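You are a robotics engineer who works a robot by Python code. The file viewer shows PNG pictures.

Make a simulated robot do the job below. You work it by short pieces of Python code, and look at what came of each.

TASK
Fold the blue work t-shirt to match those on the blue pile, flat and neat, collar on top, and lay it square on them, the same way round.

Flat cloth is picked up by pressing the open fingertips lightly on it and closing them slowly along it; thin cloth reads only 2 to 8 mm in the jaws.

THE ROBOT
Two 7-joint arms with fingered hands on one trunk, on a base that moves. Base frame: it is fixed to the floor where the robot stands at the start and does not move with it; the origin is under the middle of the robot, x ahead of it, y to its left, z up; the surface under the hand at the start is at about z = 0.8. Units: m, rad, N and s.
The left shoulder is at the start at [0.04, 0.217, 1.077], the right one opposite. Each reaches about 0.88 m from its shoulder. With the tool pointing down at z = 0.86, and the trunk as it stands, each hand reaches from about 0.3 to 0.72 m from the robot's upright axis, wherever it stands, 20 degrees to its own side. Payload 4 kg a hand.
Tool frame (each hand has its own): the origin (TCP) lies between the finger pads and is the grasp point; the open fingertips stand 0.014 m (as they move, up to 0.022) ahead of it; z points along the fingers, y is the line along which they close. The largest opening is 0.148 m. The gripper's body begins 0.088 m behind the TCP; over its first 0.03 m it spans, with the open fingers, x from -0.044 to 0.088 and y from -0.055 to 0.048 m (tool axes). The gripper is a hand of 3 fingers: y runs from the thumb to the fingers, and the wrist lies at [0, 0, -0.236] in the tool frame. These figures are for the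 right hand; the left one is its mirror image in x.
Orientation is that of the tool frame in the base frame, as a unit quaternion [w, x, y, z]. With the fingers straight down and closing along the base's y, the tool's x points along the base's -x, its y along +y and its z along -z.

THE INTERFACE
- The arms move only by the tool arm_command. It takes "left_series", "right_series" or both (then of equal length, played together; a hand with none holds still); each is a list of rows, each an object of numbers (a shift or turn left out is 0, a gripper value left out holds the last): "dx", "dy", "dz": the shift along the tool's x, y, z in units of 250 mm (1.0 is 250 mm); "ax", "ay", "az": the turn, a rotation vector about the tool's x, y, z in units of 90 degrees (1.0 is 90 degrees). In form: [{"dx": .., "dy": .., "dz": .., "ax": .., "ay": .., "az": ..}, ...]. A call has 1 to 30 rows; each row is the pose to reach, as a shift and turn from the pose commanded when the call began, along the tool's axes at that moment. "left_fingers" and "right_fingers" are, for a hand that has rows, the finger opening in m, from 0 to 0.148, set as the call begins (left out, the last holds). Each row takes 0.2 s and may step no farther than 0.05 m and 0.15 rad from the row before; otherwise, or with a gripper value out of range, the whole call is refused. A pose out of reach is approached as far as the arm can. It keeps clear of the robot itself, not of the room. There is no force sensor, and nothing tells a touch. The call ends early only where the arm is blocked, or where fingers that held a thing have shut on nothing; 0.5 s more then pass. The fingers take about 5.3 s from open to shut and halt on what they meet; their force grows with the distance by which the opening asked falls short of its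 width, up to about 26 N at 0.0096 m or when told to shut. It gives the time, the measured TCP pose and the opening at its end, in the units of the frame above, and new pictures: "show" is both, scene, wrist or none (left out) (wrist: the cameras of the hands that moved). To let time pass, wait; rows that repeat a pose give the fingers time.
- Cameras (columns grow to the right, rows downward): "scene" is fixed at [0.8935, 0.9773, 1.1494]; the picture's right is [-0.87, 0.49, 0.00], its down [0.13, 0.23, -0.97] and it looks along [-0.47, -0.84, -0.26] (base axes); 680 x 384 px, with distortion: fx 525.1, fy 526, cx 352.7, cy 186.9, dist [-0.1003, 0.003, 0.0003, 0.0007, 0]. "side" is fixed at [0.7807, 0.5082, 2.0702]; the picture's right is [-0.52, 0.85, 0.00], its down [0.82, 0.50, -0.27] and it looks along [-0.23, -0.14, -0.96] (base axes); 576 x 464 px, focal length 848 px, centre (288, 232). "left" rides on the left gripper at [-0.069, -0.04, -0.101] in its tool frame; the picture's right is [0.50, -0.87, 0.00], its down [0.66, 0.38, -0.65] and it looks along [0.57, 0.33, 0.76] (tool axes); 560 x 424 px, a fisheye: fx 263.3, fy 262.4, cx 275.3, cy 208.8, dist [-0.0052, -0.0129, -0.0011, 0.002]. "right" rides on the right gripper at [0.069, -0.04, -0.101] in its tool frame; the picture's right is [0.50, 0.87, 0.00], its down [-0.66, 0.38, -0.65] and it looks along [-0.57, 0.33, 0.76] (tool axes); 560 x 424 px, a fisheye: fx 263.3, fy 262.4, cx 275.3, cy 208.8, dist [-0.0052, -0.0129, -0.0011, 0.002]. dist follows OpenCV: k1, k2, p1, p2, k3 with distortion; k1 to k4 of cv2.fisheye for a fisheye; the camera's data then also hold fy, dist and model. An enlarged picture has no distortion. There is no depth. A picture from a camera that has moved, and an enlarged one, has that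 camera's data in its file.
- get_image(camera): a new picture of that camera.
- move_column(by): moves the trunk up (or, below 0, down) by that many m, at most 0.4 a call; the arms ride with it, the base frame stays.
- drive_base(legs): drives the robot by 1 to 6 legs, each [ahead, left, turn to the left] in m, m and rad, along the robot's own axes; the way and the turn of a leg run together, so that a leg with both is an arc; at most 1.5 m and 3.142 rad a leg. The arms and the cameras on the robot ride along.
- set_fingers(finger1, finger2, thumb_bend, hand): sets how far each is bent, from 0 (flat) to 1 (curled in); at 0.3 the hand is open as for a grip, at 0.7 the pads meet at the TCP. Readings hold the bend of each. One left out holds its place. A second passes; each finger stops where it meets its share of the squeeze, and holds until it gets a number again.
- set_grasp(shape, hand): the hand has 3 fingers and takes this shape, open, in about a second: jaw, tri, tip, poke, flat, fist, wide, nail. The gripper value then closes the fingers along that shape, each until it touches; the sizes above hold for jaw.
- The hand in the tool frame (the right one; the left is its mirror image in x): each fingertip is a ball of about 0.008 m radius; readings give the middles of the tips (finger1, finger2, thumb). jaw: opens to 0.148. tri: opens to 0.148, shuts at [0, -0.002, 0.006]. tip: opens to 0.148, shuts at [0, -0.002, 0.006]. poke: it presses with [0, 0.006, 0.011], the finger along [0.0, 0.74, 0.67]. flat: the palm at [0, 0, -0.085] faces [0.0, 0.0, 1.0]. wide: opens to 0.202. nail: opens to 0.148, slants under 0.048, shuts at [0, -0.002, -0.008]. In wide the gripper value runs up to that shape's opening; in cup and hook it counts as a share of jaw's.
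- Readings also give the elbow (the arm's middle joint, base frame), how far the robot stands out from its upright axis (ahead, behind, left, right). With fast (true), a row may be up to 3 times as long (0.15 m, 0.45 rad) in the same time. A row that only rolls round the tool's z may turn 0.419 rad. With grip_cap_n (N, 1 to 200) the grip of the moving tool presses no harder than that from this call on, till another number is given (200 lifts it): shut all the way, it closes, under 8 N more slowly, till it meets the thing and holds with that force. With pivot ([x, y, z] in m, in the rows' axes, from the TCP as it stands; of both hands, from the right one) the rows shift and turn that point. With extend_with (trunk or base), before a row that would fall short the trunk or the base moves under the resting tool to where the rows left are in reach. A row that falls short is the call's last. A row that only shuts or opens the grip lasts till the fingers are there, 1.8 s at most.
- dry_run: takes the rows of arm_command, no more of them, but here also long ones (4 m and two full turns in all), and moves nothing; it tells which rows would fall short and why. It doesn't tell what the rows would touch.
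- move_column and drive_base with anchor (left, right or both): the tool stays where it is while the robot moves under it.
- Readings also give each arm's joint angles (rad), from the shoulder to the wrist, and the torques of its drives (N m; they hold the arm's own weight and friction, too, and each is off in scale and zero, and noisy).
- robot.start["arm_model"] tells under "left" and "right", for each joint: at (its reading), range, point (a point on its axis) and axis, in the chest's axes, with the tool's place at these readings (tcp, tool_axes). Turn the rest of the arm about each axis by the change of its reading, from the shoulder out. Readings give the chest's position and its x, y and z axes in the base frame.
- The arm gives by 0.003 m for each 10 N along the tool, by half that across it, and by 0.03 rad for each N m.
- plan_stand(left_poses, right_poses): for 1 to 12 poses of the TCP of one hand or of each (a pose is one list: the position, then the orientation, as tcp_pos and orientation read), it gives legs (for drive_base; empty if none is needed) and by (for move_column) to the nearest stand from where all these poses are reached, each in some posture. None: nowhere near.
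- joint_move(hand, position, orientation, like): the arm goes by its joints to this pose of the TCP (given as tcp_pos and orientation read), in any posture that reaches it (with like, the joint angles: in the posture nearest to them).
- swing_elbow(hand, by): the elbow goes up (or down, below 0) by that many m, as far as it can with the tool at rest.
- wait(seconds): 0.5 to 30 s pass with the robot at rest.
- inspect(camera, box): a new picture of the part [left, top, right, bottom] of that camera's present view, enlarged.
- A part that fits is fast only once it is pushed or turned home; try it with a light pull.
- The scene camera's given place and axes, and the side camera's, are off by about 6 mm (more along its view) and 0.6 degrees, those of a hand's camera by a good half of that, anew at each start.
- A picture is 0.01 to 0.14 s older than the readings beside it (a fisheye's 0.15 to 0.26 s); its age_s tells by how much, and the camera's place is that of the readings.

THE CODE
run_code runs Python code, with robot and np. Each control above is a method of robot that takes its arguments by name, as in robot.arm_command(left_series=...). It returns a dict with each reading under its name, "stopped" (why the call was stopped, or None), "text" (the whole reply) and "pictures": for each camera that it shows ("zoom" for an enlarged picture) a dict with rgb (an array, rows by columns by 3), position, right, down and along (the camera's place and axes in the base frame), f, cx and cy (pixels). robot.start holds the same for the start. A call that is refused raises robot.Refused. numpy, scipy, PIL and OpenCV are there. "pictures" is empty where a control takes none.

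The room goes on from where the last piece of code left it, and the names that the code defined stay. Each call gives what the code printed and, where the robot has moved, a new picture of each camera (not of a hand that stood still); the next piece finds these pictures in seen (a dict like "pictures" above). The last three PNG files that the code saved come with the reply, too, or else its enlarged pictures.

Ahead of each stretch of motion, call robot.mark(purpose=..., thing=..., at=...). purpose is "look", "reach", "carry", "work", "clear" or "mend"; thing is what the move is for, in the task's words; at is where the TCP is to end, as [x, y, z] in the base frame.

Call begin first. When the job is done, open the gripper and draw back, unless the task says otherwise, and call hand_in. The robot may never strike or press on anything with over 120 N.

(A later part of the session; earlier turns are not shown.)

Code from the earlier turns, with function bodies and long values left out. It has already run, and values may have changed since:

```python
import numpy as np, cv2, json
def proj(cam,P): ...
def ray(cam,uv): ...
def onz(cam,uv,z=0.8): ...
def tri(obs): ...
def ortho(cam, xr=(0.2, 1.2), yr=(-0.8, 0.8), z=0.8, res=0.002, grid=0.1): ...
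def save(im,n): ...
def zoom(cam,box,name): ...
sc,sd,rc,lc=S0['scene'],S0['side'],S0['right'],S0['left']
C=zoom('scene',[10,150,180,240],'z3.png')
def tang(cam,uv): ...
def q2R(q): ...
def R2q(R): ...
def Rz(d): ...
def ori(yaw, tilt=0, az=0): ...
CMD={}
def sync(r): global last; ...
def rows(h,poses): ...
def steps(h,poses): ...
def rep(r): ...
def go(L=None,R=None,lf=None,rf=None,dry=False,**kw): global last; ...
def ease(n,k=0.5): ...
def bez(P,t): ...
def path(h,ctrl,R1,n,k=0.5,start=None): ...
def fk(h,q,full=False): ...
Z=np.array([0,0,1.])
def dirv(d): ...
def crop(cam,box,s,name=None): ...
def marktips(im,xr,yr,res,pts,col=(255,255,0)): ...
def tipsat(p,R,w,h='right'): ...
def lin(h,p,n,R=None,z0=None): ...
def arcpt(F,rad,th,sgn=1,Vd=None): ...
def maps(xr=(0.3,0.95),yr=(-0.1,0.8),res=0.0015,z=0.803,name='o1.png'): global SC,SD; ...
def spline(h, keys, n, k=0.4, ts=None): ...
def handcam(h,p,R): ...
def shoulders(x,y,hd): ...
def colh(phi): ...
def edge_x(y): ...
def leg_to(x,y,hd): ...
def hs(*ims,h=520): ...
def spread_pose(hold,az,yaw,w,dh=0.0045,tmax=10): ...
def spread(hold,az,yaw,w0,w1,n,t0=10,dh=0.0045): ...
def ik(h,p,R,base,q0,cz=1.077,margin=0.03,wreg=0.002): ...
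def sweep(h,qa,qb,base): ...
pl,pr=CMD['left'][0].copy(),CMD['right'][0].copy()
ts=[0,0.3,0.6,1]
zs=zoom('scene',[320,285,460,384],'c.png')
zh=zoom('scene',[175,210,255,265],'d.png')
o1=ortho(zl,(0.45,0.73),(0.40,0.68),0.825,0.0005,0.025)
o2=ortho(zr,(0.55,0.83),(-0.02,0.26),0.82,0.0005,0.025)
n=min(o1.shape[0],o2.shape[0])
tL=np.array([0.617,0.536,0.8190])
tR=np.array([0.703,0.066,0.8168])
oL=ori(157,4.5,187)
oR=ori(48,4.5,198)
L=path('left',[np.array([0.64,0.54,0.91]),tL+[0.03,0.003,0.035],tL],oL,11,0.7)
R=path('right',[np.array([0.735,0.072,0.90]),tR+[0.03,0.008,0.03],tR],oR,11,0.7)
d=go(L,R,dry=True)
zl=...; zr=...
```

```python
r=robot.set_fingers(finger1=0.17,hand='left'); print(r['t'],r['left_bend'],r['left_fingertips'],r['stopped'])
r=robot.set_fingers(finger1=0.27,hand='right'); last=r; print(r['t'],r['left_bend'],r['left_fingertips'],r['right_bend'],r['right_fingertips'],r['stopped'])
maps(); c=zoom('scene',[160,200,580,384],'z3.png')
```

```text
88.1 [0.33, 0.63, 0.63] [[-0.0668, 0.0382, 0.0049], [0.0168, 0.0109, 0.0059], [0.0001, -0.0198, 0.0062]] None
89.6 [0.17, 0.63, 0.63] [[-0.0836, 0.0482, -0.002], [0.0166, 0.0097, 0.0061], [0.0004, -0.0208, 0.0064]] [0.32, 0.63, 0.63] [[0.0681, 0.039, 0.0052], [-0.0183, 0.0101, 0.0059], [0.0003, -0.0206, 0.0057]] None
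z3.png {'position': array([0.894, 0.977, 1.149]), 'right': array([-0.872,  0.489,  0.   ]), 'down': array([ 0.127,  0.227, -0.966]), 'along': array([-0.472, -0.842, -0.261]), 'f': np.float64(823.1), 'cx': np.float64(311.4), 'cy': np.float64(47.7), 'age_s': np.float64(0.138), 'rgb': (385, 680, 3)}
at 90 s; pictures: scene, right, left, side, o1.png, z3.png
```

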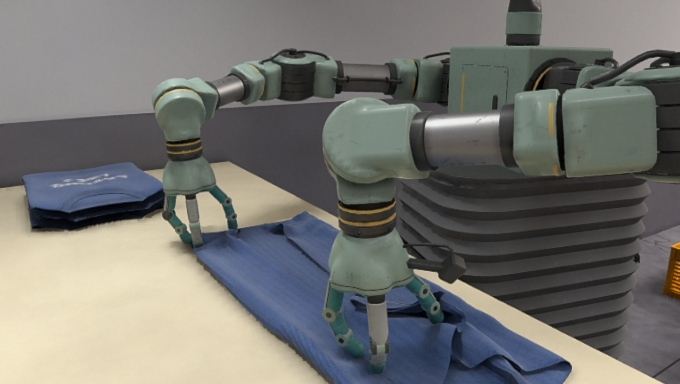

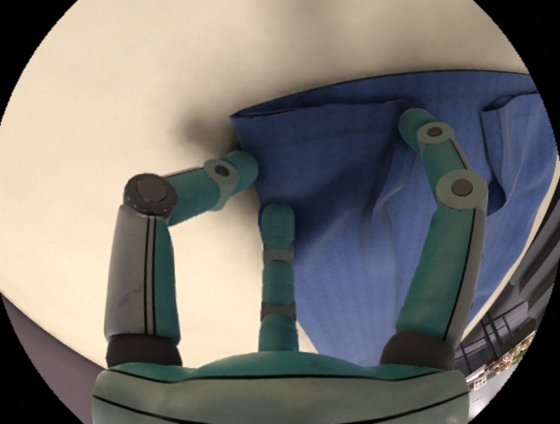

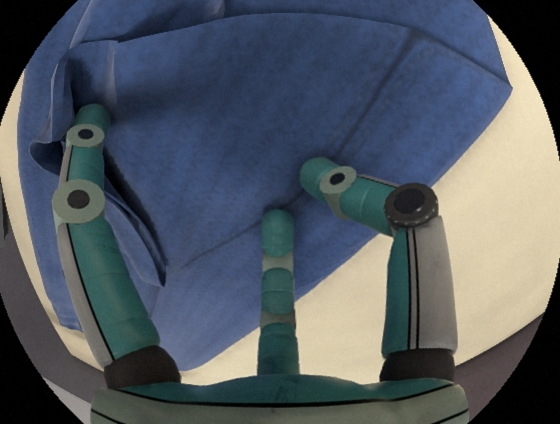

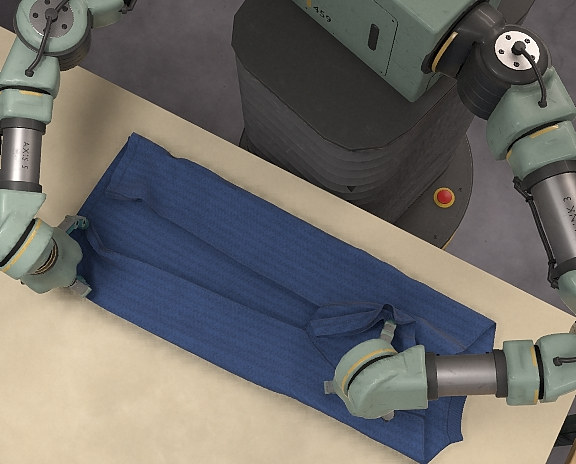

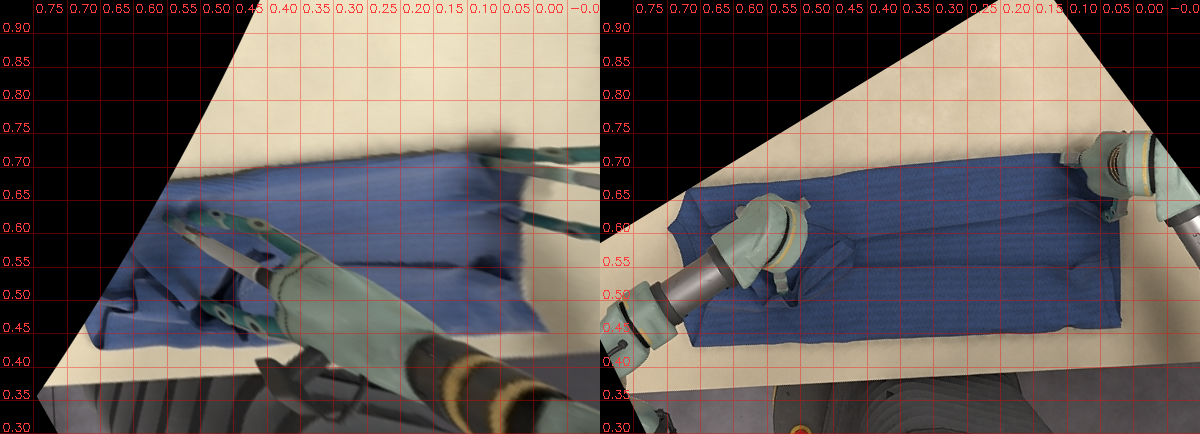

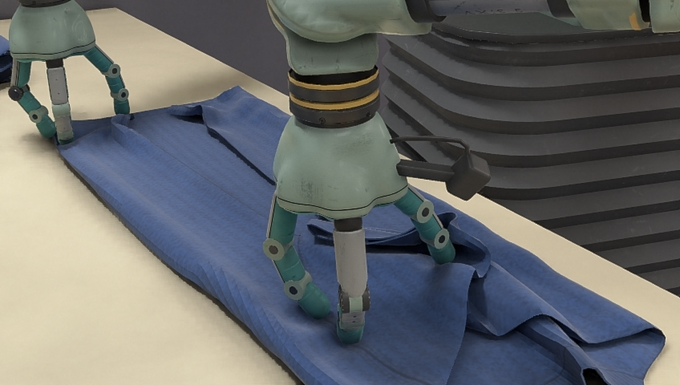

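```python
p=CMD['left'][0].copy(); p1=p.copy(); p1[2]=0.8152; p2=p1+np.array([0.040,0.0,0])
L=[(p*0.4+p1*0.6,oL),(p1,oL)]+[(p1+(p2-p1)*t,oL) for t in ease(7,0.7)]
robot.mark(purpose='mend',thing='blue work t-shirt: ridge near the collar',at=p2.tolist())
r=go(L,None); print(r['left_bend']); maps(); c=zoom('scene',[160,200,580,384],'z3.png')
```

```text
t 91.9 stopped None base [0.1206, 0.2794, -0.219] chest z 1.0777
left [0.6566, 0.5361, 0.8178] err mm [-0.4  0.1  2.6] rot 0.003 w 0.0928 
  tips [[-0.0836, 0.0482, -0.002], [0.0158, 0.0111, 0.0047], [0.0, -0.0195, 0.0051]] 
  q [1.702, 1.047, -1.833, 1.733, -2.004, 1.747, 1.513] tq [9.2, -0.97, 6.08, -1.14, -0.2, -0.3, -0.04] elb [0.475, 0.734, 1.098]
right [0.7045, 0.0665, 0.8193] err mm [1.5 0.5 2.5] rot 0.003 w 0.0823 
  tips [[0.0738, 0.0434, 0.0036], [-0.0183, 0.0101, 0.0059], [0.0003, -0.0206, 0.0057]] 
  q [1.642, 0.14, -1.85, 0.909, -1.883, 1.78, 0.696] tq [18.08, -0.44, 3.68, 0.03, 0.11, 0.22, 0.06] elb [0.464, -0.04, 1.097]
[0.17, 0.64, 0.63]
z3.png {'position': array([0.894, 0.977, 1.149]), 'right': array([-0.872,  0.489,  0.   ]), 'down': array([ 0.127,  0.227, -0.966]), 'along': array([-0.472, -0.842, -0.261]), 'f': np.float64(823.1), 'cx': np.float64(311.4), 'cy': np.float64(47.7), 'age_s': np.float64(0.114), 'rgb': (385, 680, 3)}
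at 92 s; pictures: scene, right, left, side, o1.png, z3.png
```

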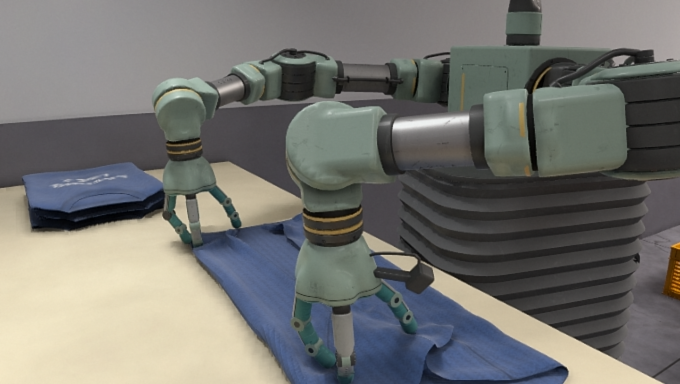

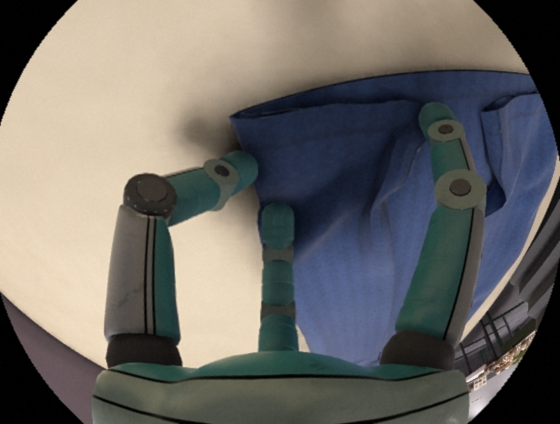

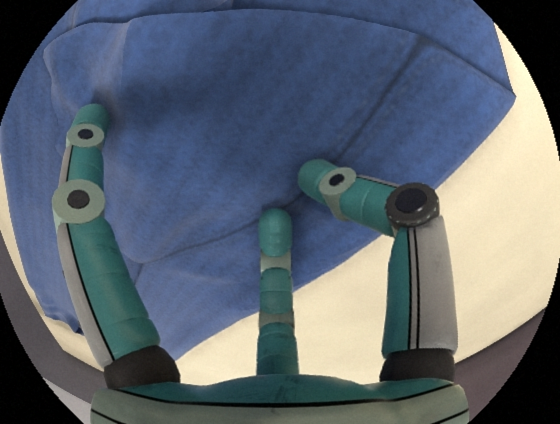

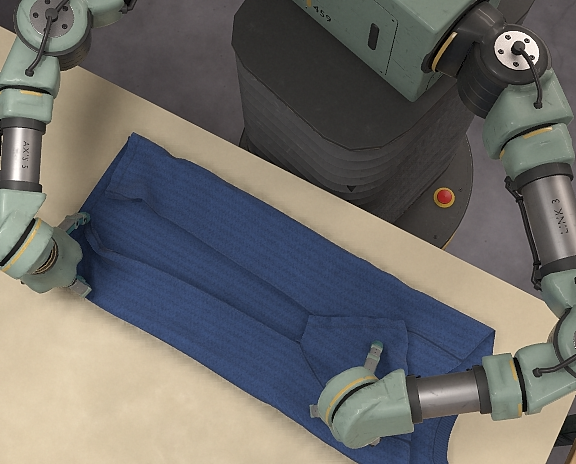

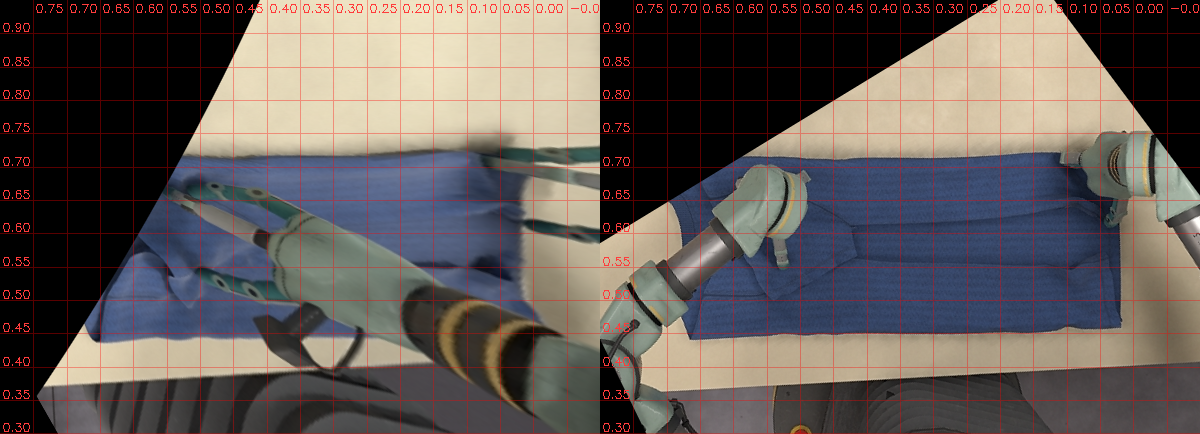

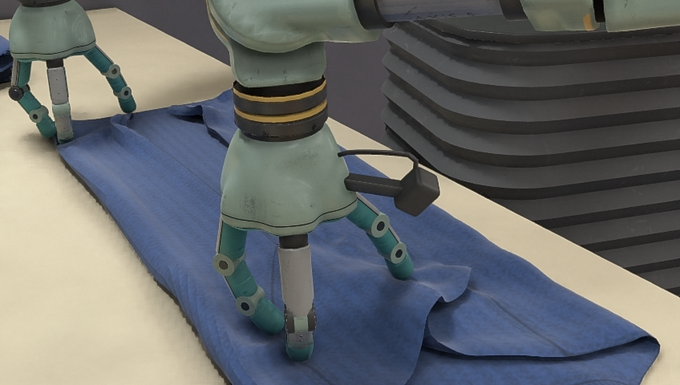

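```python
pl,pr=CMD['left'][0].copy(),CMD['right'][0].copy()
L=path('left',[pl+Z*0.09,np.array([0.63,0.45,1.0]),np.array([0.58,0.30,1.02])],ori(160),12,0.6)
R=path('right',[pr+Z*0.07,np.array([0.69,0.02,0.95]),np.array([0.665,-0.03,0.96])],ori(25),12,0.6)
d=go(L,R,dry=True)
if 'every row' in d['text']:
    robot.mark(purpose='clear',thing='blue work t-shirt',at=[0.58,0.30,1.02])
    r=go(L,R); P1=robot.get_image(camera='right')['pictures']['right']; P1l=robot.get_image(camera='left')['pictures']['left']
    maps(); c=zoom('scene',[160,200,580,384],'z3.png')
```

```text
[('left', (np.float64(0.0389), 0.01)), ('right', (np.float64(0.0209), 0.044))]
every row is in reach
left fingertips at the last pose, as now bent (base frame): [[0.485, 0.284, 1.022], [0.591, 0.284, 1.015], [0.587, 0.319, 1.015]]
right fingertips at the last pose, as now bent (base frame): [[0.58, -0.022, 0.956], [0.678, -0.013, 0.954], [0.674, -0.049, 0.954]]
t 95.0 stopped None base [0.1206, 0.2794, -0.219] chest z 1.0769
left [0.5801, 0.2992, 1.0199] err mm [ 0.1 -0.8 -0.1] rot 0.003 w 0.0936 
  tips [[-0.0836, 0.0482, -0.002], [0.017, 0.0099, 0.0061], [0.0001, -0.0214, 0.0053]] 
  q [2.007, 0.531, -1.585, 1.815, -1.855, 2.065, 2.047] tq [11.44, -1.61, 7.56, -2.57, 0.26, -0.04, 0.13] elb [0.534, 0.574, 1.217]
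right [0.6659, -0.0304, 0.9595] err mm [ 0.9 -0.4 -0.5] rot 0.005 w 0.0823 
  tips [[0.0738, 0.0434, 0.0036], [-0.0196, 0.0116, 0.0078], [0.0003, -0.0206, 0.0057]] 
  q [1.909, 0.445, -1.822, 1.196, -1.876, 1.927, 1.007] tq [19.64, -1.24, 5.63, -1.12, 0.06, 0.16, 0.02] elb [0.402, -0.137, 1.184]
z3.png {'position': array([0.894, 0.977, 1.149]), 'right': array([-0.872,  0.489,  0.   ]), 'down': array([ 0.127,  0.227, -0.966]), 'along': array([-0.472, -0.842, -0.261]), 'f': np.float64(823.1), 'cx': np.float64(311.4), 'cy': np.float64(47.7), 'age_s': np.float64(0.113), 'rgb': (385, 680, 3)}
at 95 s; pictures: scene, right, left, side, o1.png, z3.png
```

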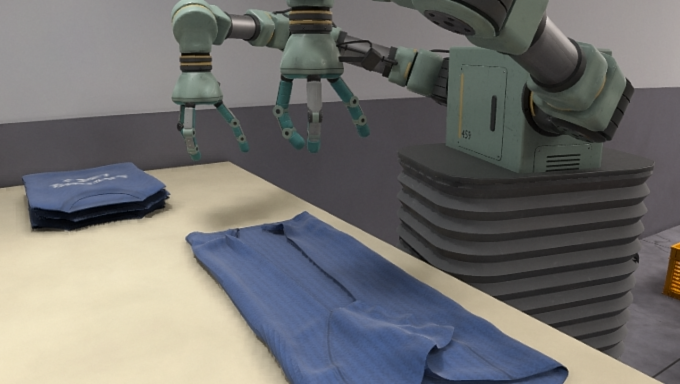

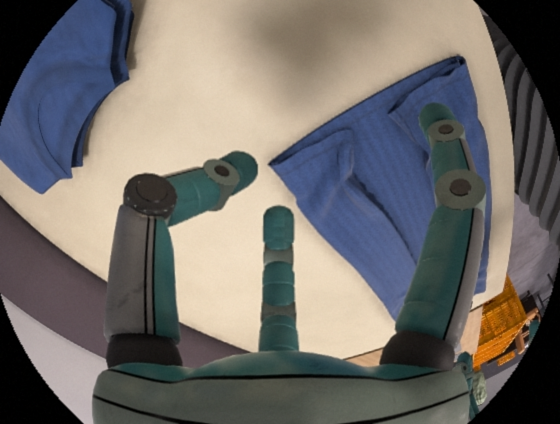

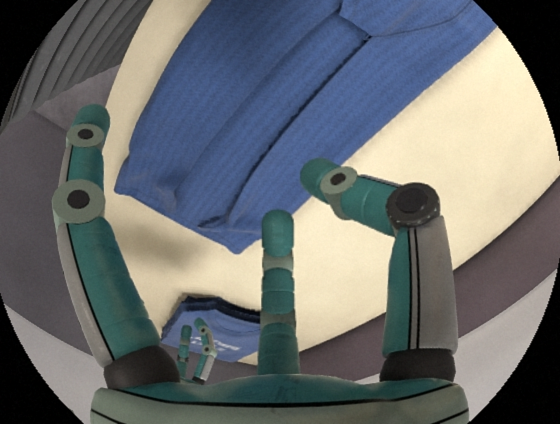

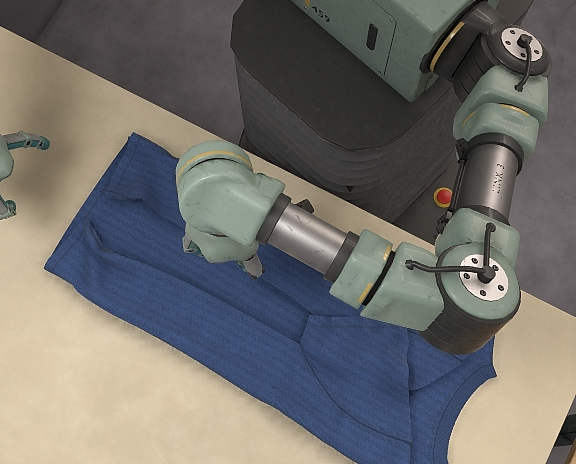

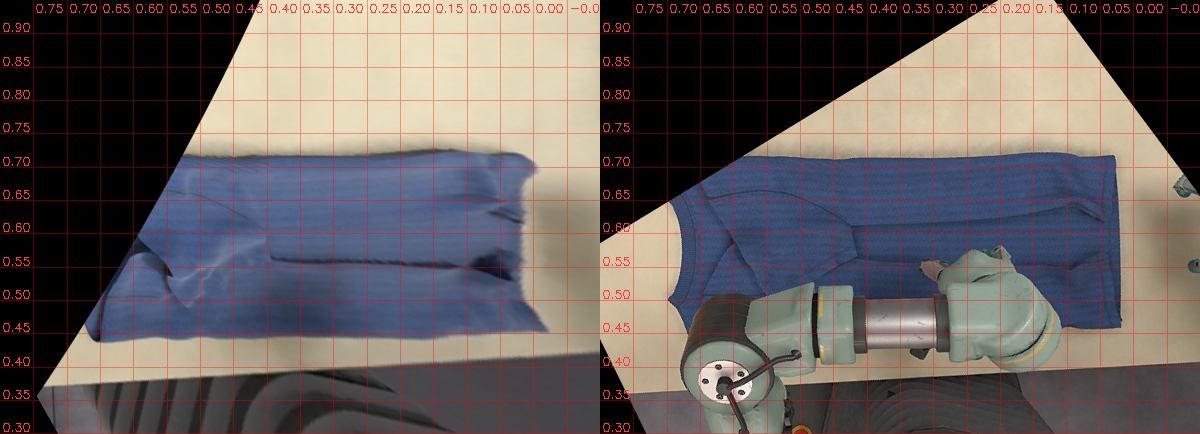

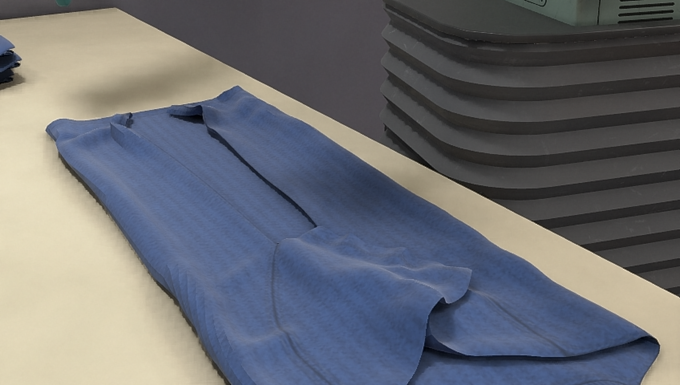

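```python
zp=zoom('right',[20,30,150,200],'a.png'); zq=zoom('left',[150,280,280,380],'b.png')
save(hs(crop(P1,(0,0,160,210),5),zq['rgb'],h=900),'z1.png')
save(np.hstack([ortho(P1,(0.62,1.1),(-0.45,0.0),z,0.001,0.05) for z in(0.84,0.85)]),'o1.png')
```

```text
a.png {'position': array([ 0.62 , -0.096,  1.06 ]), 'right': array([-0.819,  0.574,  0.   ]), 'down': array([0.434, 0.619, 0.655]), 'along': array([ 0.376,  0.537, -0.756]), 'f': np.float64(265.7), 'cx': np.float64(569.5), 'cy': np.float64(569.5), 'age_s': np.float64(0.221), 'rgb': (560, 560, 3)}
b.png {'position': array([0.529, 0.36 , 1.121]), 'right': array([ 0.768,  0.641, -0.005]), 'down': array([ 0.488, -0.579,  0.653]), 'along': array([ 0.416, -0.504, -0.757]), 'f': np.float64(866.3), 'cx': np.float64(541.4), 'cy': np.float64(-212.0), 'age_s': np.float64(0.191), 'rgb': (560, 560, 3)}
at 95 s; pictures: b.png, z1.png, o1.png
```

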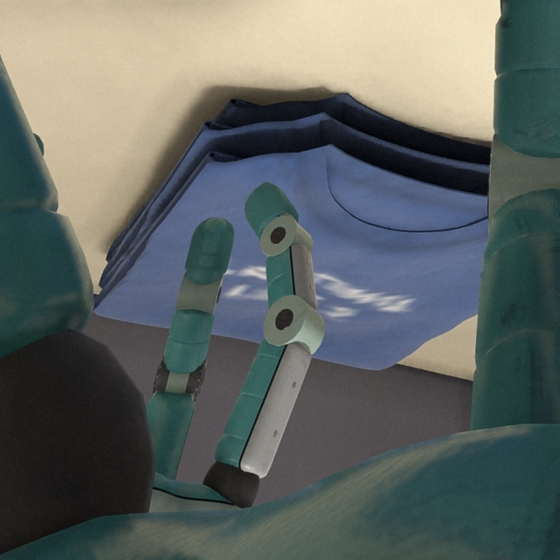

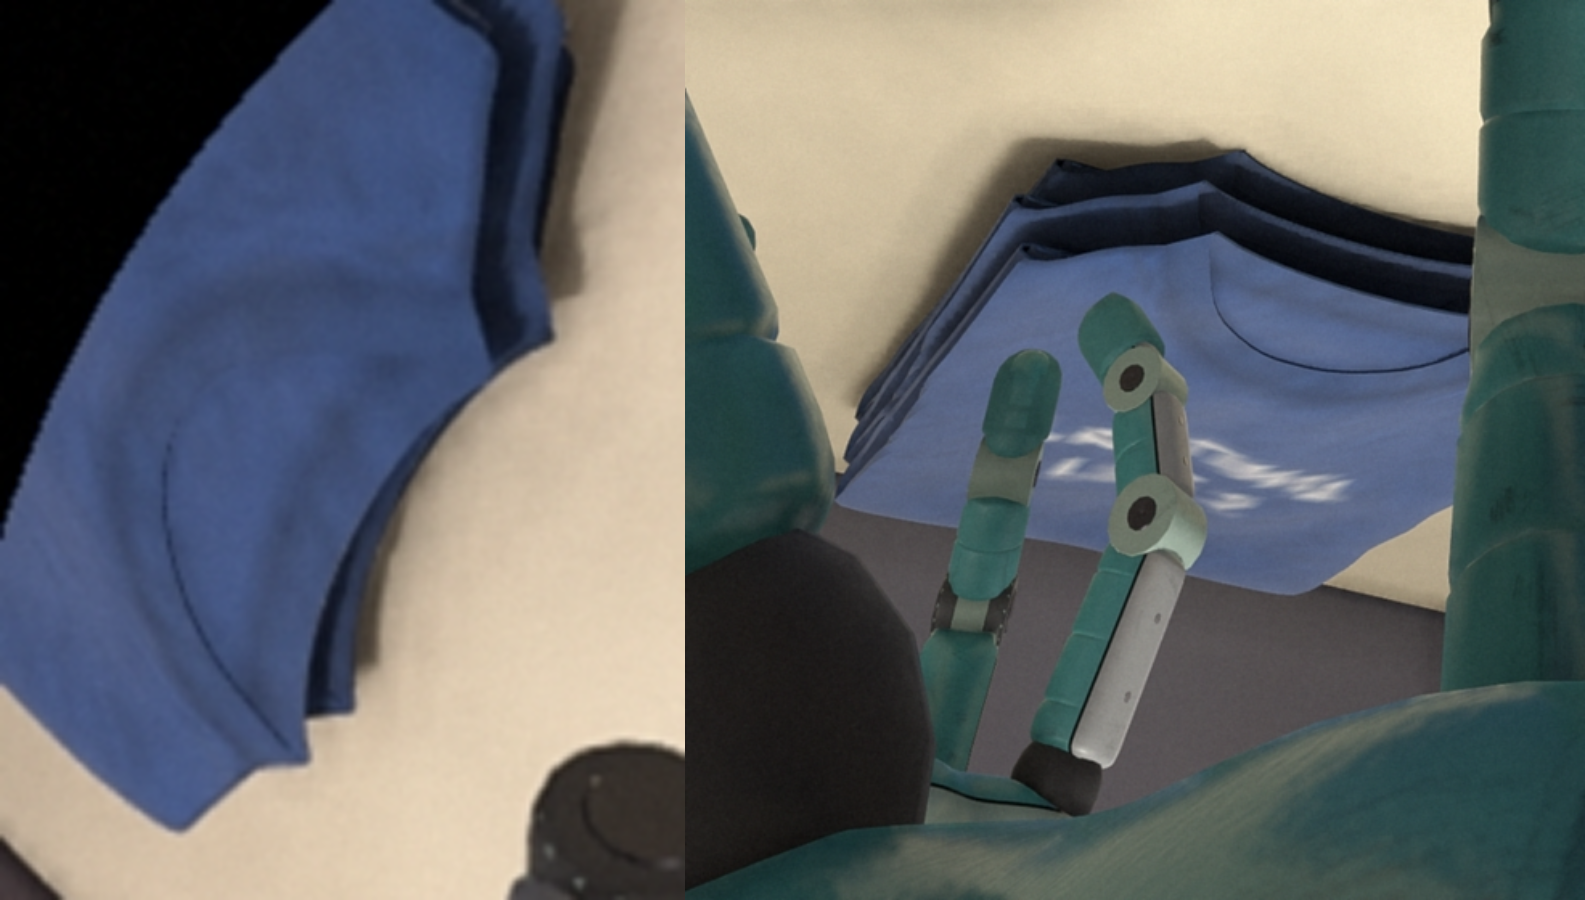

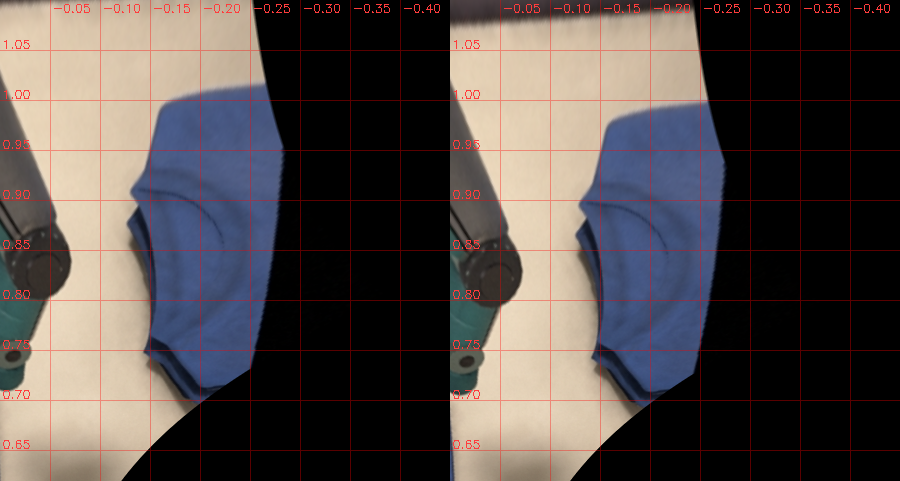

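```python
k=210*5/900/5
print('near tip',tri([(zq,(330,145)),(C,(537,212)),(P1,(494*k,368*k))]))
print('far tip',tri([(C,(243,258)),(P1,(308*k,762*k))]))
print('far shoulder',tri([(C,(92,243)),(P1,(180*k,832*k))]))
print('near shoulder',tri([(zq,(211,153)),(C,(627,163))]))
print('near fold',tri([(zq,(93,312)),(C,(492,71))]), onz(zq,(93,312),0.85))
print('far fold',tri([(zq,(385,369)),(C,(53,121))]), onz(zq,(385,369),0.85))
save(np.hstack([ortho(c_,(0.62,1.1),(-0.58,-0.08),0.85,0.001,0.05) for c_ in(zq,rc)]),'o1.png')
ql=np.array(last['left_joint angles']); qr=np.array(last['right_joint angles'])
def segd(a,b,c,d):
    t=np.linspace(0,1,15)[:,None]; return np.linalg.norm((a+(b-a)*t)[:,None]-(c+(d-c)*t)[None],axis=2).min()
def both(base,Lp,Rp,ql,qr,cz=1.077,pr=True):
    a,ea,aa,pa=ik('left',Lp[0],Lp[1],base,ql,cz); b,eb,ab,pb=ik('right',Rp[0],Rp[1],base,qr,cz)
    A=[pa[1],pa[3],pa[5],np.array(Lp[0])]; Bq=[pb[1],pb[3],pb[5],np.array(Rp[0])]
    dm=min(segd(A[i],A[i+1],Bq[j],Bq[j+1]) for i in range(3) for j in range(3))
    if pr: print('L',round(ea,3),round(aa,2),a.round(2),'R',round(eb,3),round(ab,2),b.round(2),'gap',round(dm,3),'elbR',pb[3].round(2))
    return a,b
for base in[(0.13,0.05,20),(0.13,0.08,15),(0.13,0.12,12)]:
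    print(base); a,b=both(base,((0.49,0.05,0.818),ori(198)),((0.688,0.055,0.818),ori(48)),ql,qr); both(base,((0.49,0.05,0.818),ori(78)),((0.688,0.055,0.818),ori(168)),ql,qr)
    b2=(0.11,base[1]+0.33,base[2]); a,b=both(b2,((0.475,0.63,0.84),ori(198)),((0.675,0.635,0.84),ori(48)),a,b)
```

```text
near tip (array([ 0.76986065, -0.15011893,  0.83979131]), [array([-3.3, -8.2]), array([ 0.2, -3. ]), array([-3.5,  3.4])])
far tip (array([ 0.91539827, -0.13022256,  0.83777029]), [array([3.3, 3. ]), array([-1.1,  1. ])])
far shoulder (array([ 0.98237988, -0.15809183,  0.84853619]), [array([2.9, 3.2]), array([-0.9,  0.9])])
near shoulder (array([ 0.71290476, -0.19561886,  0.85001707]), [array([-0. , -2.9]), array([-1.5, -2.4])])
near fold (array([ 0.75361565, -0.49178385,  0.85728335]), [array([ 1.2, -7.2]), array([-2.8, -6.7])]) [ 0.76562195 -0.53314364  0.85      ]
far fold (array([ 1.01684133, -0.45323225,  0.85960285]), [array([ 0.2, -5.3]), array([-2.4, -6.1])]) [ 1.04365479 -0.4972646   0.85      ]
(0.13, 0.05, 20)
L 0.0 0.0 [ 1.52 -0.1  -1.6   1.79 -2.23  1.89  2.83] R 0.0 0.0 [ 1.64  0.62 -1.76  1.63 -2.04  1.71  1.57] gap 0.186 elbR [ 0.6  -0.21  1.09]
L 0.0 0.0 [ 1.7  -0.13 -1.78  1.79 -1.96  1.58  0.86] R 0.0 0.0 [ 1.76  0.59 -1.95  1.63 -1.88  1.54 -0.47] gap 0.186 elbR [ 0.6  -0.2   1.13]
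L 0.0 0.0 [ 1.61  0.55 -1.64  2.   -2.13  1.84  2.41] R 0.0 0.0 [ 1.61 -0.19 -1.74  0.55 -1.97  1.83  1.24] gap 0.162 elbR [0.52 0.4  1.09]
(0.13, 0.08, 15)
L 0.0 0.0 [ 1.51 -0.1  -1.59  1.79 -2.24  1.91  2.9 ] R 0.0 0.0 [ 1.64  0.57 -1.76  1.59 -2.03  1.7   1.49] gap 0.181 elbR [ 0.58 -0.2   1.09]
L 0.0 0.0 [ 1.7  -0.12 -1.77  1.79 -1.97  1.59  0.94] R 0.0 0.0 [ 1.75  0.54 -1.94  1.59 -1.87  1.54 -0.55] gap 0.18 elbR [ 0.58 -0.19  1.13]
L 0.0 0.0 [ 1.6   0.58 -1.62  2.08 -2.15  1.86  2.53] R 0.0 0.0 [ 1.62 -0.22 -1.75  0.58 -1.96  1.82  1.22] gap 0.16 elbR [0.51 0.41 1.09]
(0.13, 0.12, 12)
L 0.0 0.0 [ 1.51 -0.16 -1.59  1.72 -2.25  1.91  2.94] R 0.0 0.0 [ 1.65  0.59 -1.77  1.6  -2.02  1.69  1.43] gap 0.175 elbR [ 0.56 -0.19  1.1 ]
L 0.0 0.0 [ 1.69 -0.18 -1.76  1.72 -1.96  1.6   0.98] R 0.0 0.0 [ 1.76  0.56 -1.95  1.6  -1.86  1.53 -0.62] gap 0.175 elbR [ 0.56 -0.18  1.13]
L 0.0 0.0 [ 1.59  0.54 -1.6   2.12 -2.17  1.88  2.66] R 0.0 0.0 [ 1.63 -0.14 -1.75  0.77 -1.96  1.79  1.28] gap 0.166 elbR [0.53 0.4  1.09]
at 95 s; pictures: o1.png
```

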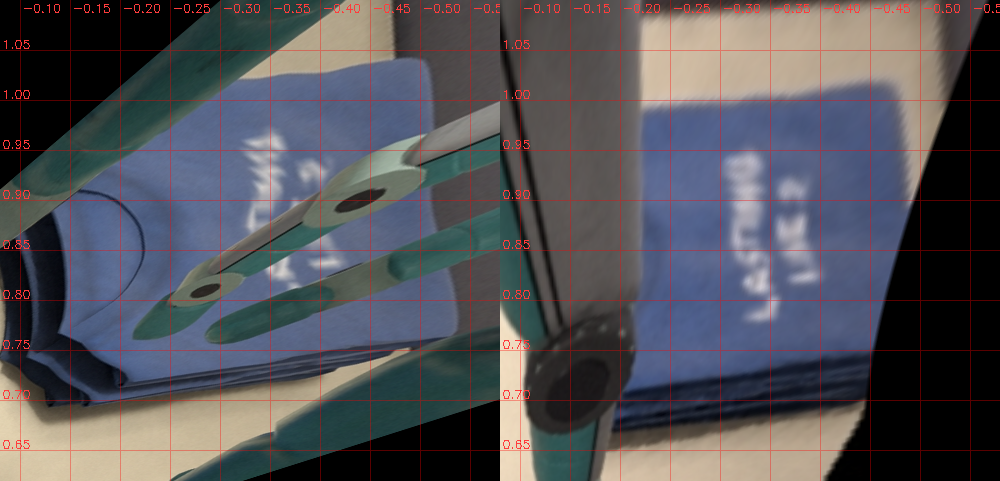

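```python
for b1,ride,pt in[((0.122,0.13,18),0.40,42),((0.122,0.15,15),0.39,42),((0.122,0.12,22),0.41,45)]:
    print(b1,ride,pt)
    a,b=both(b1,((0.478,0.026,0.817),ori(120)),((0.70,0.03,0.817),ori(120)),ql,qr)
    a,b=both(b1,((0.478,0.13,0.975),ori(120)),((0.695,0.134,0.975),ori(120)),a,b)
    b2=(b1[0]-0.014,b1[1]+ride,b1[2])
    a,b=both(b2,((0.468,0.635,0.85),ori(120,pt,270)),((0.685,0.64,0.85),ori(120,pt,270)),a,b)
```

```text
(0.122, 0.13, 18) 0.4 42
L 0.0 0.0 [ 1.65 -0.36 -1.72  1.55 -2.    1.67  1.61] R 0.0 0.0 [ 1.75  0.78 -1.94  1.65 -1.92  1.58  0.16] gap 0.186 elbR [ 0.56 -0.2   1.12]
L 0.0 0.0 [ 1.93 -0.06 -1.51  1.75 -1.81  1.87  1.42] R 0.0 0.0 [ 2.    0.51 -1.88  1.44 -1.78  1.86  0.07] gap 0.19 elbR [ 0.56 -0.11  1.21]
L 0.0 0.0 [ 1.27  0.61 -1.35  2.03 -1.75  1.28  1.17] R 0.011 0.03 [ 1.53 -0.37 -2.04  0.22 -2.69  2.6  -0.78] gap 0.136 elbR [0.48 0.59 1.05]
(0.122, 0.15, 15) 0.39 42
L 0.0 0.0 [ 1.64 -0.37 -1.72  1.53 -2.    1.68  1.64] R 0.0 0.0 [ 1.75  0.75 -1.94  1.62 -1.91  1.57  0.1 ] gap 0.18 elbR [ 0.55 -0.2   1.12]
L 0.0 0.0 [ 1.93 -0.06 -1.51  1.74 -1.81  1.88  1.47] R 0.0 0.0 [ 2.    0.48 -1.88  1.42 -1.78  1.86  0.02] gap 0.185 elbR [ 0.55 -0.11  1.21]
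L 0.0 0.0 [ 1.26  0.65 -1.34  2.08 -1.78  1.25  1.24] R 0.014 0.04 [ 1.53 -0.37 -1.9   0.3  -2.83  2.63 -0.77] gap 0.14 elbR [0.48 0.58 1.06]
(0.122, 0.12, 22) 0.41 45
L 0.005 0.01 [ 1.48 -0.37 -1.58  1.56 -2.29  1.93  1.44] R 0.0 0.0 [ 1.77  0.86 -1.96  1.71 -1.94  1.58  0.2 ] gap 0.191 elbR [ 0.57 -0.21  1.12]
L 0.0 0.0 [ 1.79 -0.12 -1.35  1.71 -2.07  2.14  1.27] R 0.0 0.0 [ 2.02  0.58 -1.89  1.5  -1.79  1.87  0.12] gap 0.195 elbR [ 0.58 -0.12  1.21]
L 0.0 0.0 [ 1.03  0.46 -1.03  1.96 -1.96  1.6   1.  ] R 0.006 0.01 [ 1.55 -0.35 -2.52  0.2  -2.21  2.57 -0.77] gap 0.135 elbR [0.48 0.6  1.05]
at 95 s; pictures: none, as the robot has not moved
```

```python
def drive(x,y,hd,**kw):
    global last
    b0=list(last['robot x, y, heading']); lg=leg_to(x,y,hd); r=robot.drive_base(legs=[lg],**kw); sync(r); rep(r)
    if r['stopped']: print(r['text'])
    return r
robot.mark(purpose='reach',thing='hem corners of the blue work t-shirt',at=[0.478,0.026,0.817])
r=drive(0.122,0.11,16)
hl=np.array([0.478,0.03,0.885]); hr=np.array([0.70,0.035,0.885])
L=path('left',[np.array([0.49,0.10,1.0]),hl+Z*0.06,hl],ori(120),17,0.3); R=path('right',[hr+[0.01,0,0.07],hr],ori(120),17,0.3)
d=go(L,R,dry=True)
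if 'every row' in d['text']:
    r=go(L,R,lf=0.031,rf=0.031); print(r['left_bend'],r['right_bend'])
```

```text
t 96.9 stopped None base [0.1244, 0.1133, 0.281] chest z 1.077
left [0.5156, 0.3505, 1.0198] err mm [0. 0. 0.] rot 0.0 w 0.0936 
  tips [[-0.0836, 0.0482, -0.002], [0.017, 0.0099, 0.0061], [0.0001, -0.0214, 0.0053]] 
  q [2.007, 0.531, -1.585, 1.815, -1.854, 2.065, 2.046] tq [12.7, -1.6, 6.93, -3.41, 0.22, 0.04, 0.07] elb [0.343, 0.568, 1.217]
right [0.7501, 0.1034, 0.9598] err mm [0. 0. 0.] rot 0.0 w 0.0823 
  tips [[0.0737, 0.0434, 0.0048], [-0.0196, 0.0116, 0.0078], [0.0003, -0.0206, 0.0057]] 
  q [1.909, 0.443, -1.824, 1.196, -1.876, 1.927, 1.005] tq [18.98, -0.67, 5.94, -0.91, 0.06, 0.01, 0.05] elb [0.571, -0.119, 1.184]
[('left', (np.float64(0.0345), 0.081)), ('right', (np.float64(0.008), 0.078))]
every row is in reach
left fingertips at the last pose, as now bent (base frame): [[0.394, 0.078, 0.886], [0.478, 0.01, 0.878], [0.496, 0.04, 0.879]]
right fingertips at the last pose, as now bent (base frame): [[0.699, -0.051, 0.88], [0.679, 0.046, 0.877], [0.718, 0.045, 0.879]]
t 101.9 stopped None base [0.1245, 0.113, 0.281] chest z 1.077
left [0.478, 0.03, 0.8835] err mm [ 0.   0.  -1.5] rot 0.004 w 0.0304 
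  tips [[-0.02, 0.0108, 0.0059], [0.0203, 0.0108, 0.0056], [-0.0001, -0.0236, 0.0065]] 
  q [1.796, -0.26, -1.63, 1.669, -1.894, 1.726, 1.616] tq [11.24, 1.46, 7.35, -1.06, 0.1, -0.01, 0.07] elb [0.458, 0.307, 1.153]
right [0.7001, 0.0339, 0.8852] err mm [ 0.1 -1.1  0.2] rot 0.006 w 0.0308 
  tips [[0.0195, 0.012, 0.0058], [-0.0201, 0.0125, 0.0068], [0.0002, -0.024, 0.0055]] 
  q [1.868, 0.698, -1.894, 1.628, -1.88, 1.714, 0.113] tq [16.4, -2.82, 6.65, 0.07, -0.07, -0.04, 0.08] elb [0.558, -0.208, 1.156]
[0.62, 0.62, 0.62] [0.62, 0.62, 0.61]
at 102 s; pictures: scene, right, left, side
```

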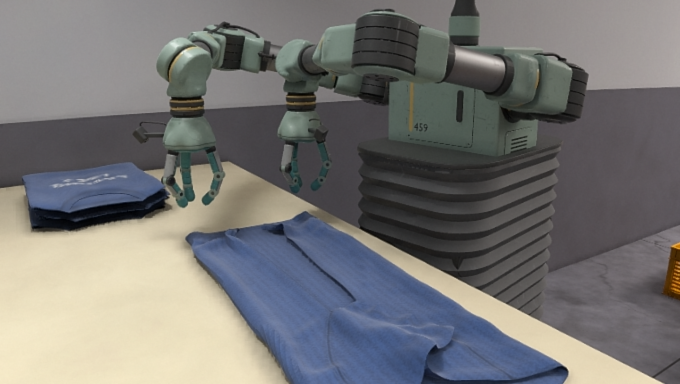

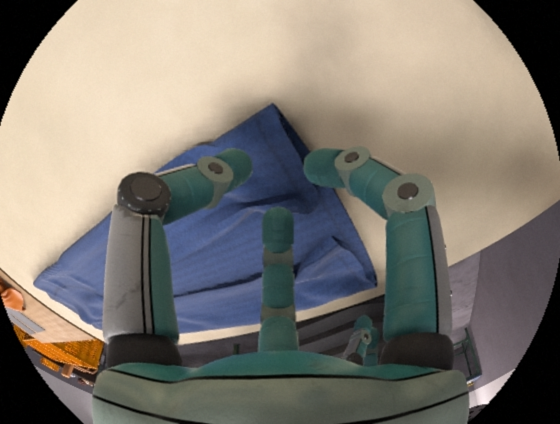

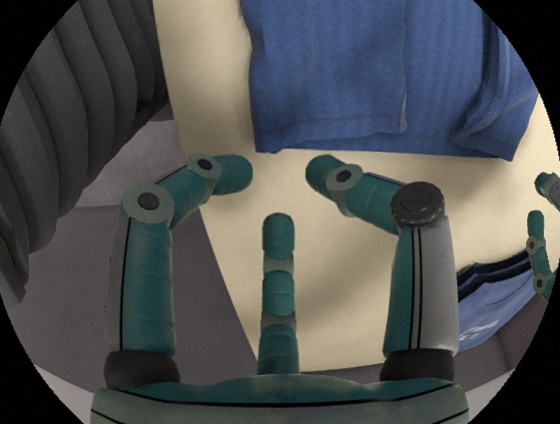

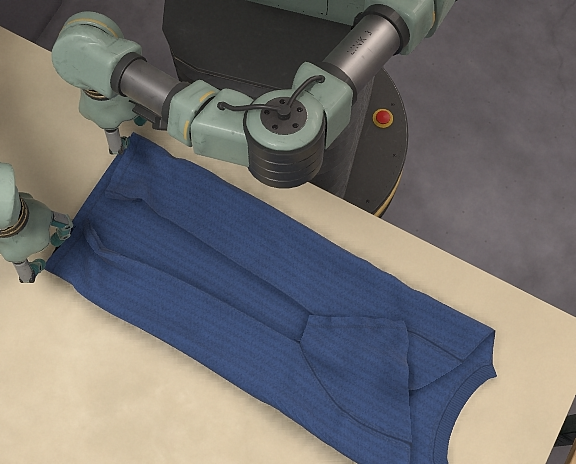

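```python
zl=zoom('left',[220,60,380,200],'a.png'); zr=zoom('right',[200,80,360,220],'b.png'); save(hs(zl['rgb'],zr['rgb']),'z1.png')
S7=dict(seen)
gL=np.array([0.474,0.024,0]); gR=np.array([0.704,0.03,0])
xr,yr=(0.42,0.56),(-0.02,0.12); a=marktips(ortho(zl,xr,yr,0.809,0.00025,0.01*2),xr,yr,0.00025,tipsat(gL,ori(120),0.031))
xr,yr=(0.62,0.76),(-0.02,0.12); b=marktips(ortho(zr,xr,yr,0.809,0.00025,0.01*2),xr,yr,0.00025,tipsat(gR,ori(120),0.031))
n=min(a.shape[0],b.shape[0]); save(np.hstack([a[:n],b[:n]]),'o1.png')
```

```text
a.png {'position': array([0.478, 0.11 , 0.984]), 'right': array([ 1.   , -0.002, -0.005]), 'down': array([ 0.001, -0.756,  0.654]), 'along': array([-0.005, -0.654, -0.756]), 'f': np.float64(776.4), 'cx': np.float64(187.2), 'cy': np.float64(558.8), 'age_s': np.float64(0.202), 'rgb': (560, 560, 3)}
b.png {'position': array([ 0.769, -0.006,  0.986]), 'right': array([-0.498, -0.867, -0.001]), 'down': array([-0.656,  0.376,  0.654]), 'along': array([-0.567,  0.327, -0.756]), 'f': np.float64(812.9), 'cx': np.float64(262.1), 'cy': np.float64(488.7), 'age_s': np.float64(0.199), 'rgb': (560, 560, 3)}
at 102 s; pictures: b.png, z1.png, o1.png
```

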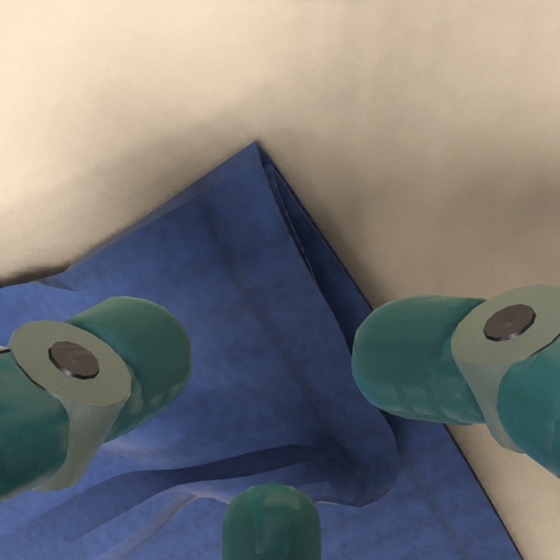

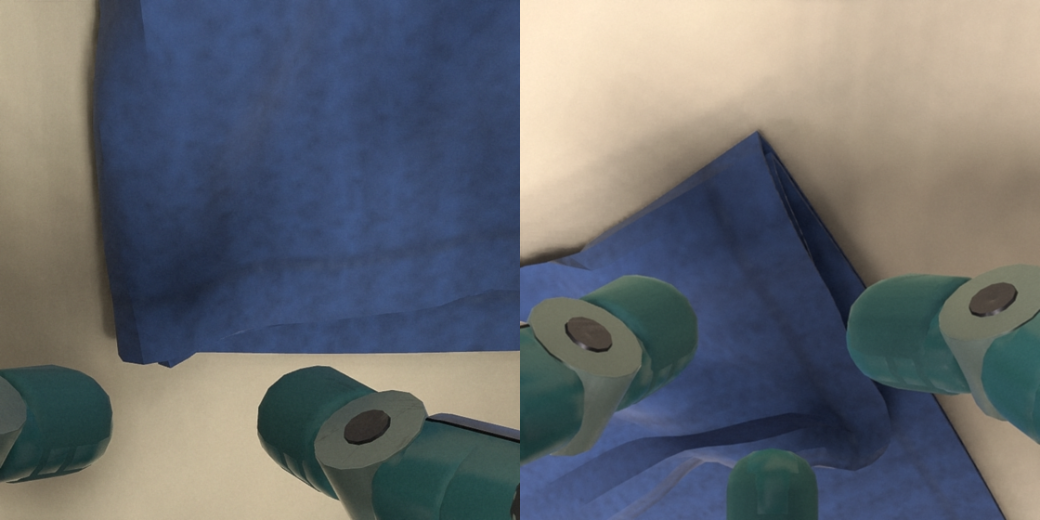

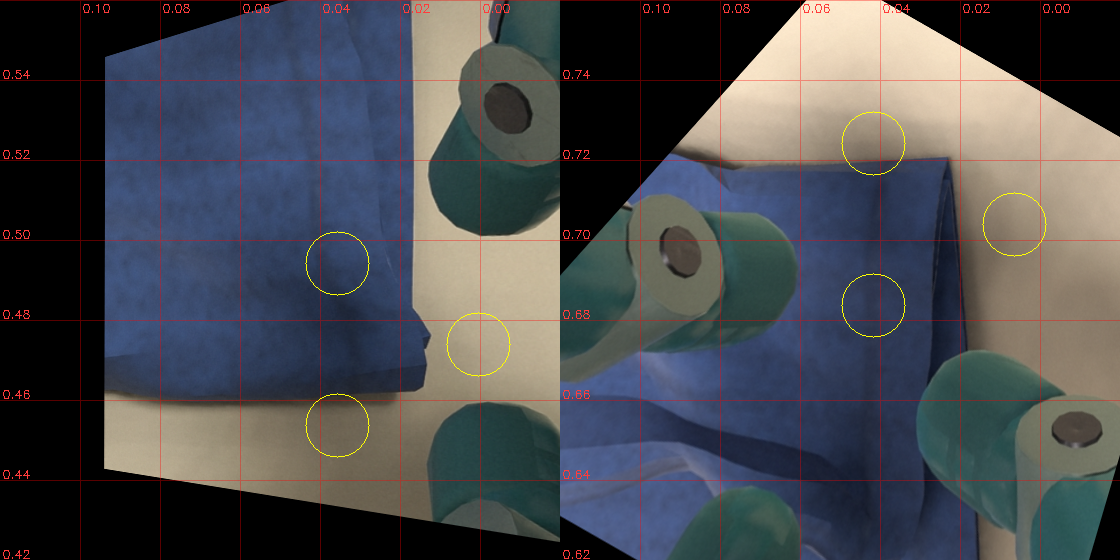

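```python
gL=np.array([0.4735,0.0235,0.8165]); gR=np.array([0.7055,0.029,0.8155])
r=go(path('left',[gL+Z*0.03,gL],ori(120),6,1.0),path('right',[gR+Z*0.03,gR],ori(120),6,1.0))
if abs(r['left_tcp_pos'][2]-0.817)<0.003 and abs(r['right_tcp_pos'][2]-0.817)<0.003:
    pL=gL+[0.010,0.007,-0.0005]; pR=gR+[-0.010,0.007,-0.0005]
    r=go(lin('left',pL,6,z0=pL[2]),lin('right',pR,6,z0=pR[2]),lf=0.0,rf=0.0)
zl=zoom('left',[200,120,360,260],'a.png'); zr=zoom('right',[200,120,360,260],'b.png'); save(hs(zl['rgb'],zr['rgb']),'z1.png')
```

```text
t 103.5 stopped None base [0.1245, 0.113, 0.281] chest z 1.0771
left [0.4736, 0.0234, 0.8178] err mm [ 0.1 -0.1  1.3] rot 0.003 w 0.0308 
  tips [[-0.02, 0.0108, 0.0059], [0.0203, 0.0108, 0.0056], [0.0006, -0.0229, 0.0058]] 
  q [1.677, -0.293, -1.733, 1.67, -1.983, 1.639, 1.693] tq [9.4, 0.64, 6.4, -0.43, 0.08, -0.16, 0.06] elb [0.464, 0.298, 1.109]
right [0.7054, 0.0289, 0.8178] err mm [-0.1 -0.1  2.3] rot 0.006 w 0.0308 
  tips [[0.0195, 0.012, 0.0058], [-0.0201, 0.0125, 0.0068], [0.0002, -0.024, 0.0055]] 
  q [1.733, 0.705, -1.901, 1.614, -1.932, 1.593, 0.162] tq [15.31, -1.83, 5.85, -0.24, -0.14, -0.14, 0.03] elb [0.565, -0.209, 1.116]
t 105.3 stopped None base [0.1245, 0.113, 0.281] chest z 1.077
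left [0.4834, 0.0299, 0.8166] err mm [-0.1 -0.6  0.6] rot 0.003 w 0.0031 
  tips [[-0.0098, 0.0028, 0.0074], [0.0074, 0.0012, 0.0067], [-0.0002, -0.0101, 0.0036]] 
  q [1.677, -0.276, -1.742, 1.653, -1.977, 1.634, 1.66] tq [9.96, 0.66, 5.58, -0.5, -0.01, -0.06, -0.01] elb [0.464, 0.304, 1.109]
right [0.6966, 0.036, 0.8178] err mm [ 1.1 -0.   2.8] rot 0.009 w 0.0 
  tips [[0.0046, 0.0036, 0.0075], [-0.0079, 0.0049, 0.0063], [-0.0003, -0.0048, 0.0055]] 
  q [1.731, 0.7, -1.895, 1.649, -1.943, 1.593, 0.204] tq [14.23, -1.95, 5.27, 0.49, 0.06, 0.0, 0.11] elb [0.565, -0.207, 1.116]
a.png {'position': array([0.484, 0.11 , 0.917]), 'right': array([ 1.   , -0.003, -0.002]), 'down': array([-0.001, -0.756,  0.654]), 'along': array([-0.004, -0.654, -0.756]), 'f': np.float64(855.0), 'cx': np.float64(262.3), 'cy': np.float64(348.8), 'age_s': np.float64(0.205), 'rgb': (560, 560, 3)}
b.png {'position': array([ 0.765, -0.004,  0.918]), 'right': array([-0.498, -0.867, -0.004]), 'down': array([-0.658,  0.375,  0.653]), 'along': array([-0.565,  0.328, -0.757]), 'f': np.float64(855.0), 'cx': np.float64(262.3), 'cy': np.float64(348.8), 'age_s': np.float64(0.204), 'rgb': (560, 560, 3)}
at 106 s; pictures: scene, right, left, side, a.png, b.png, z1.png
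```

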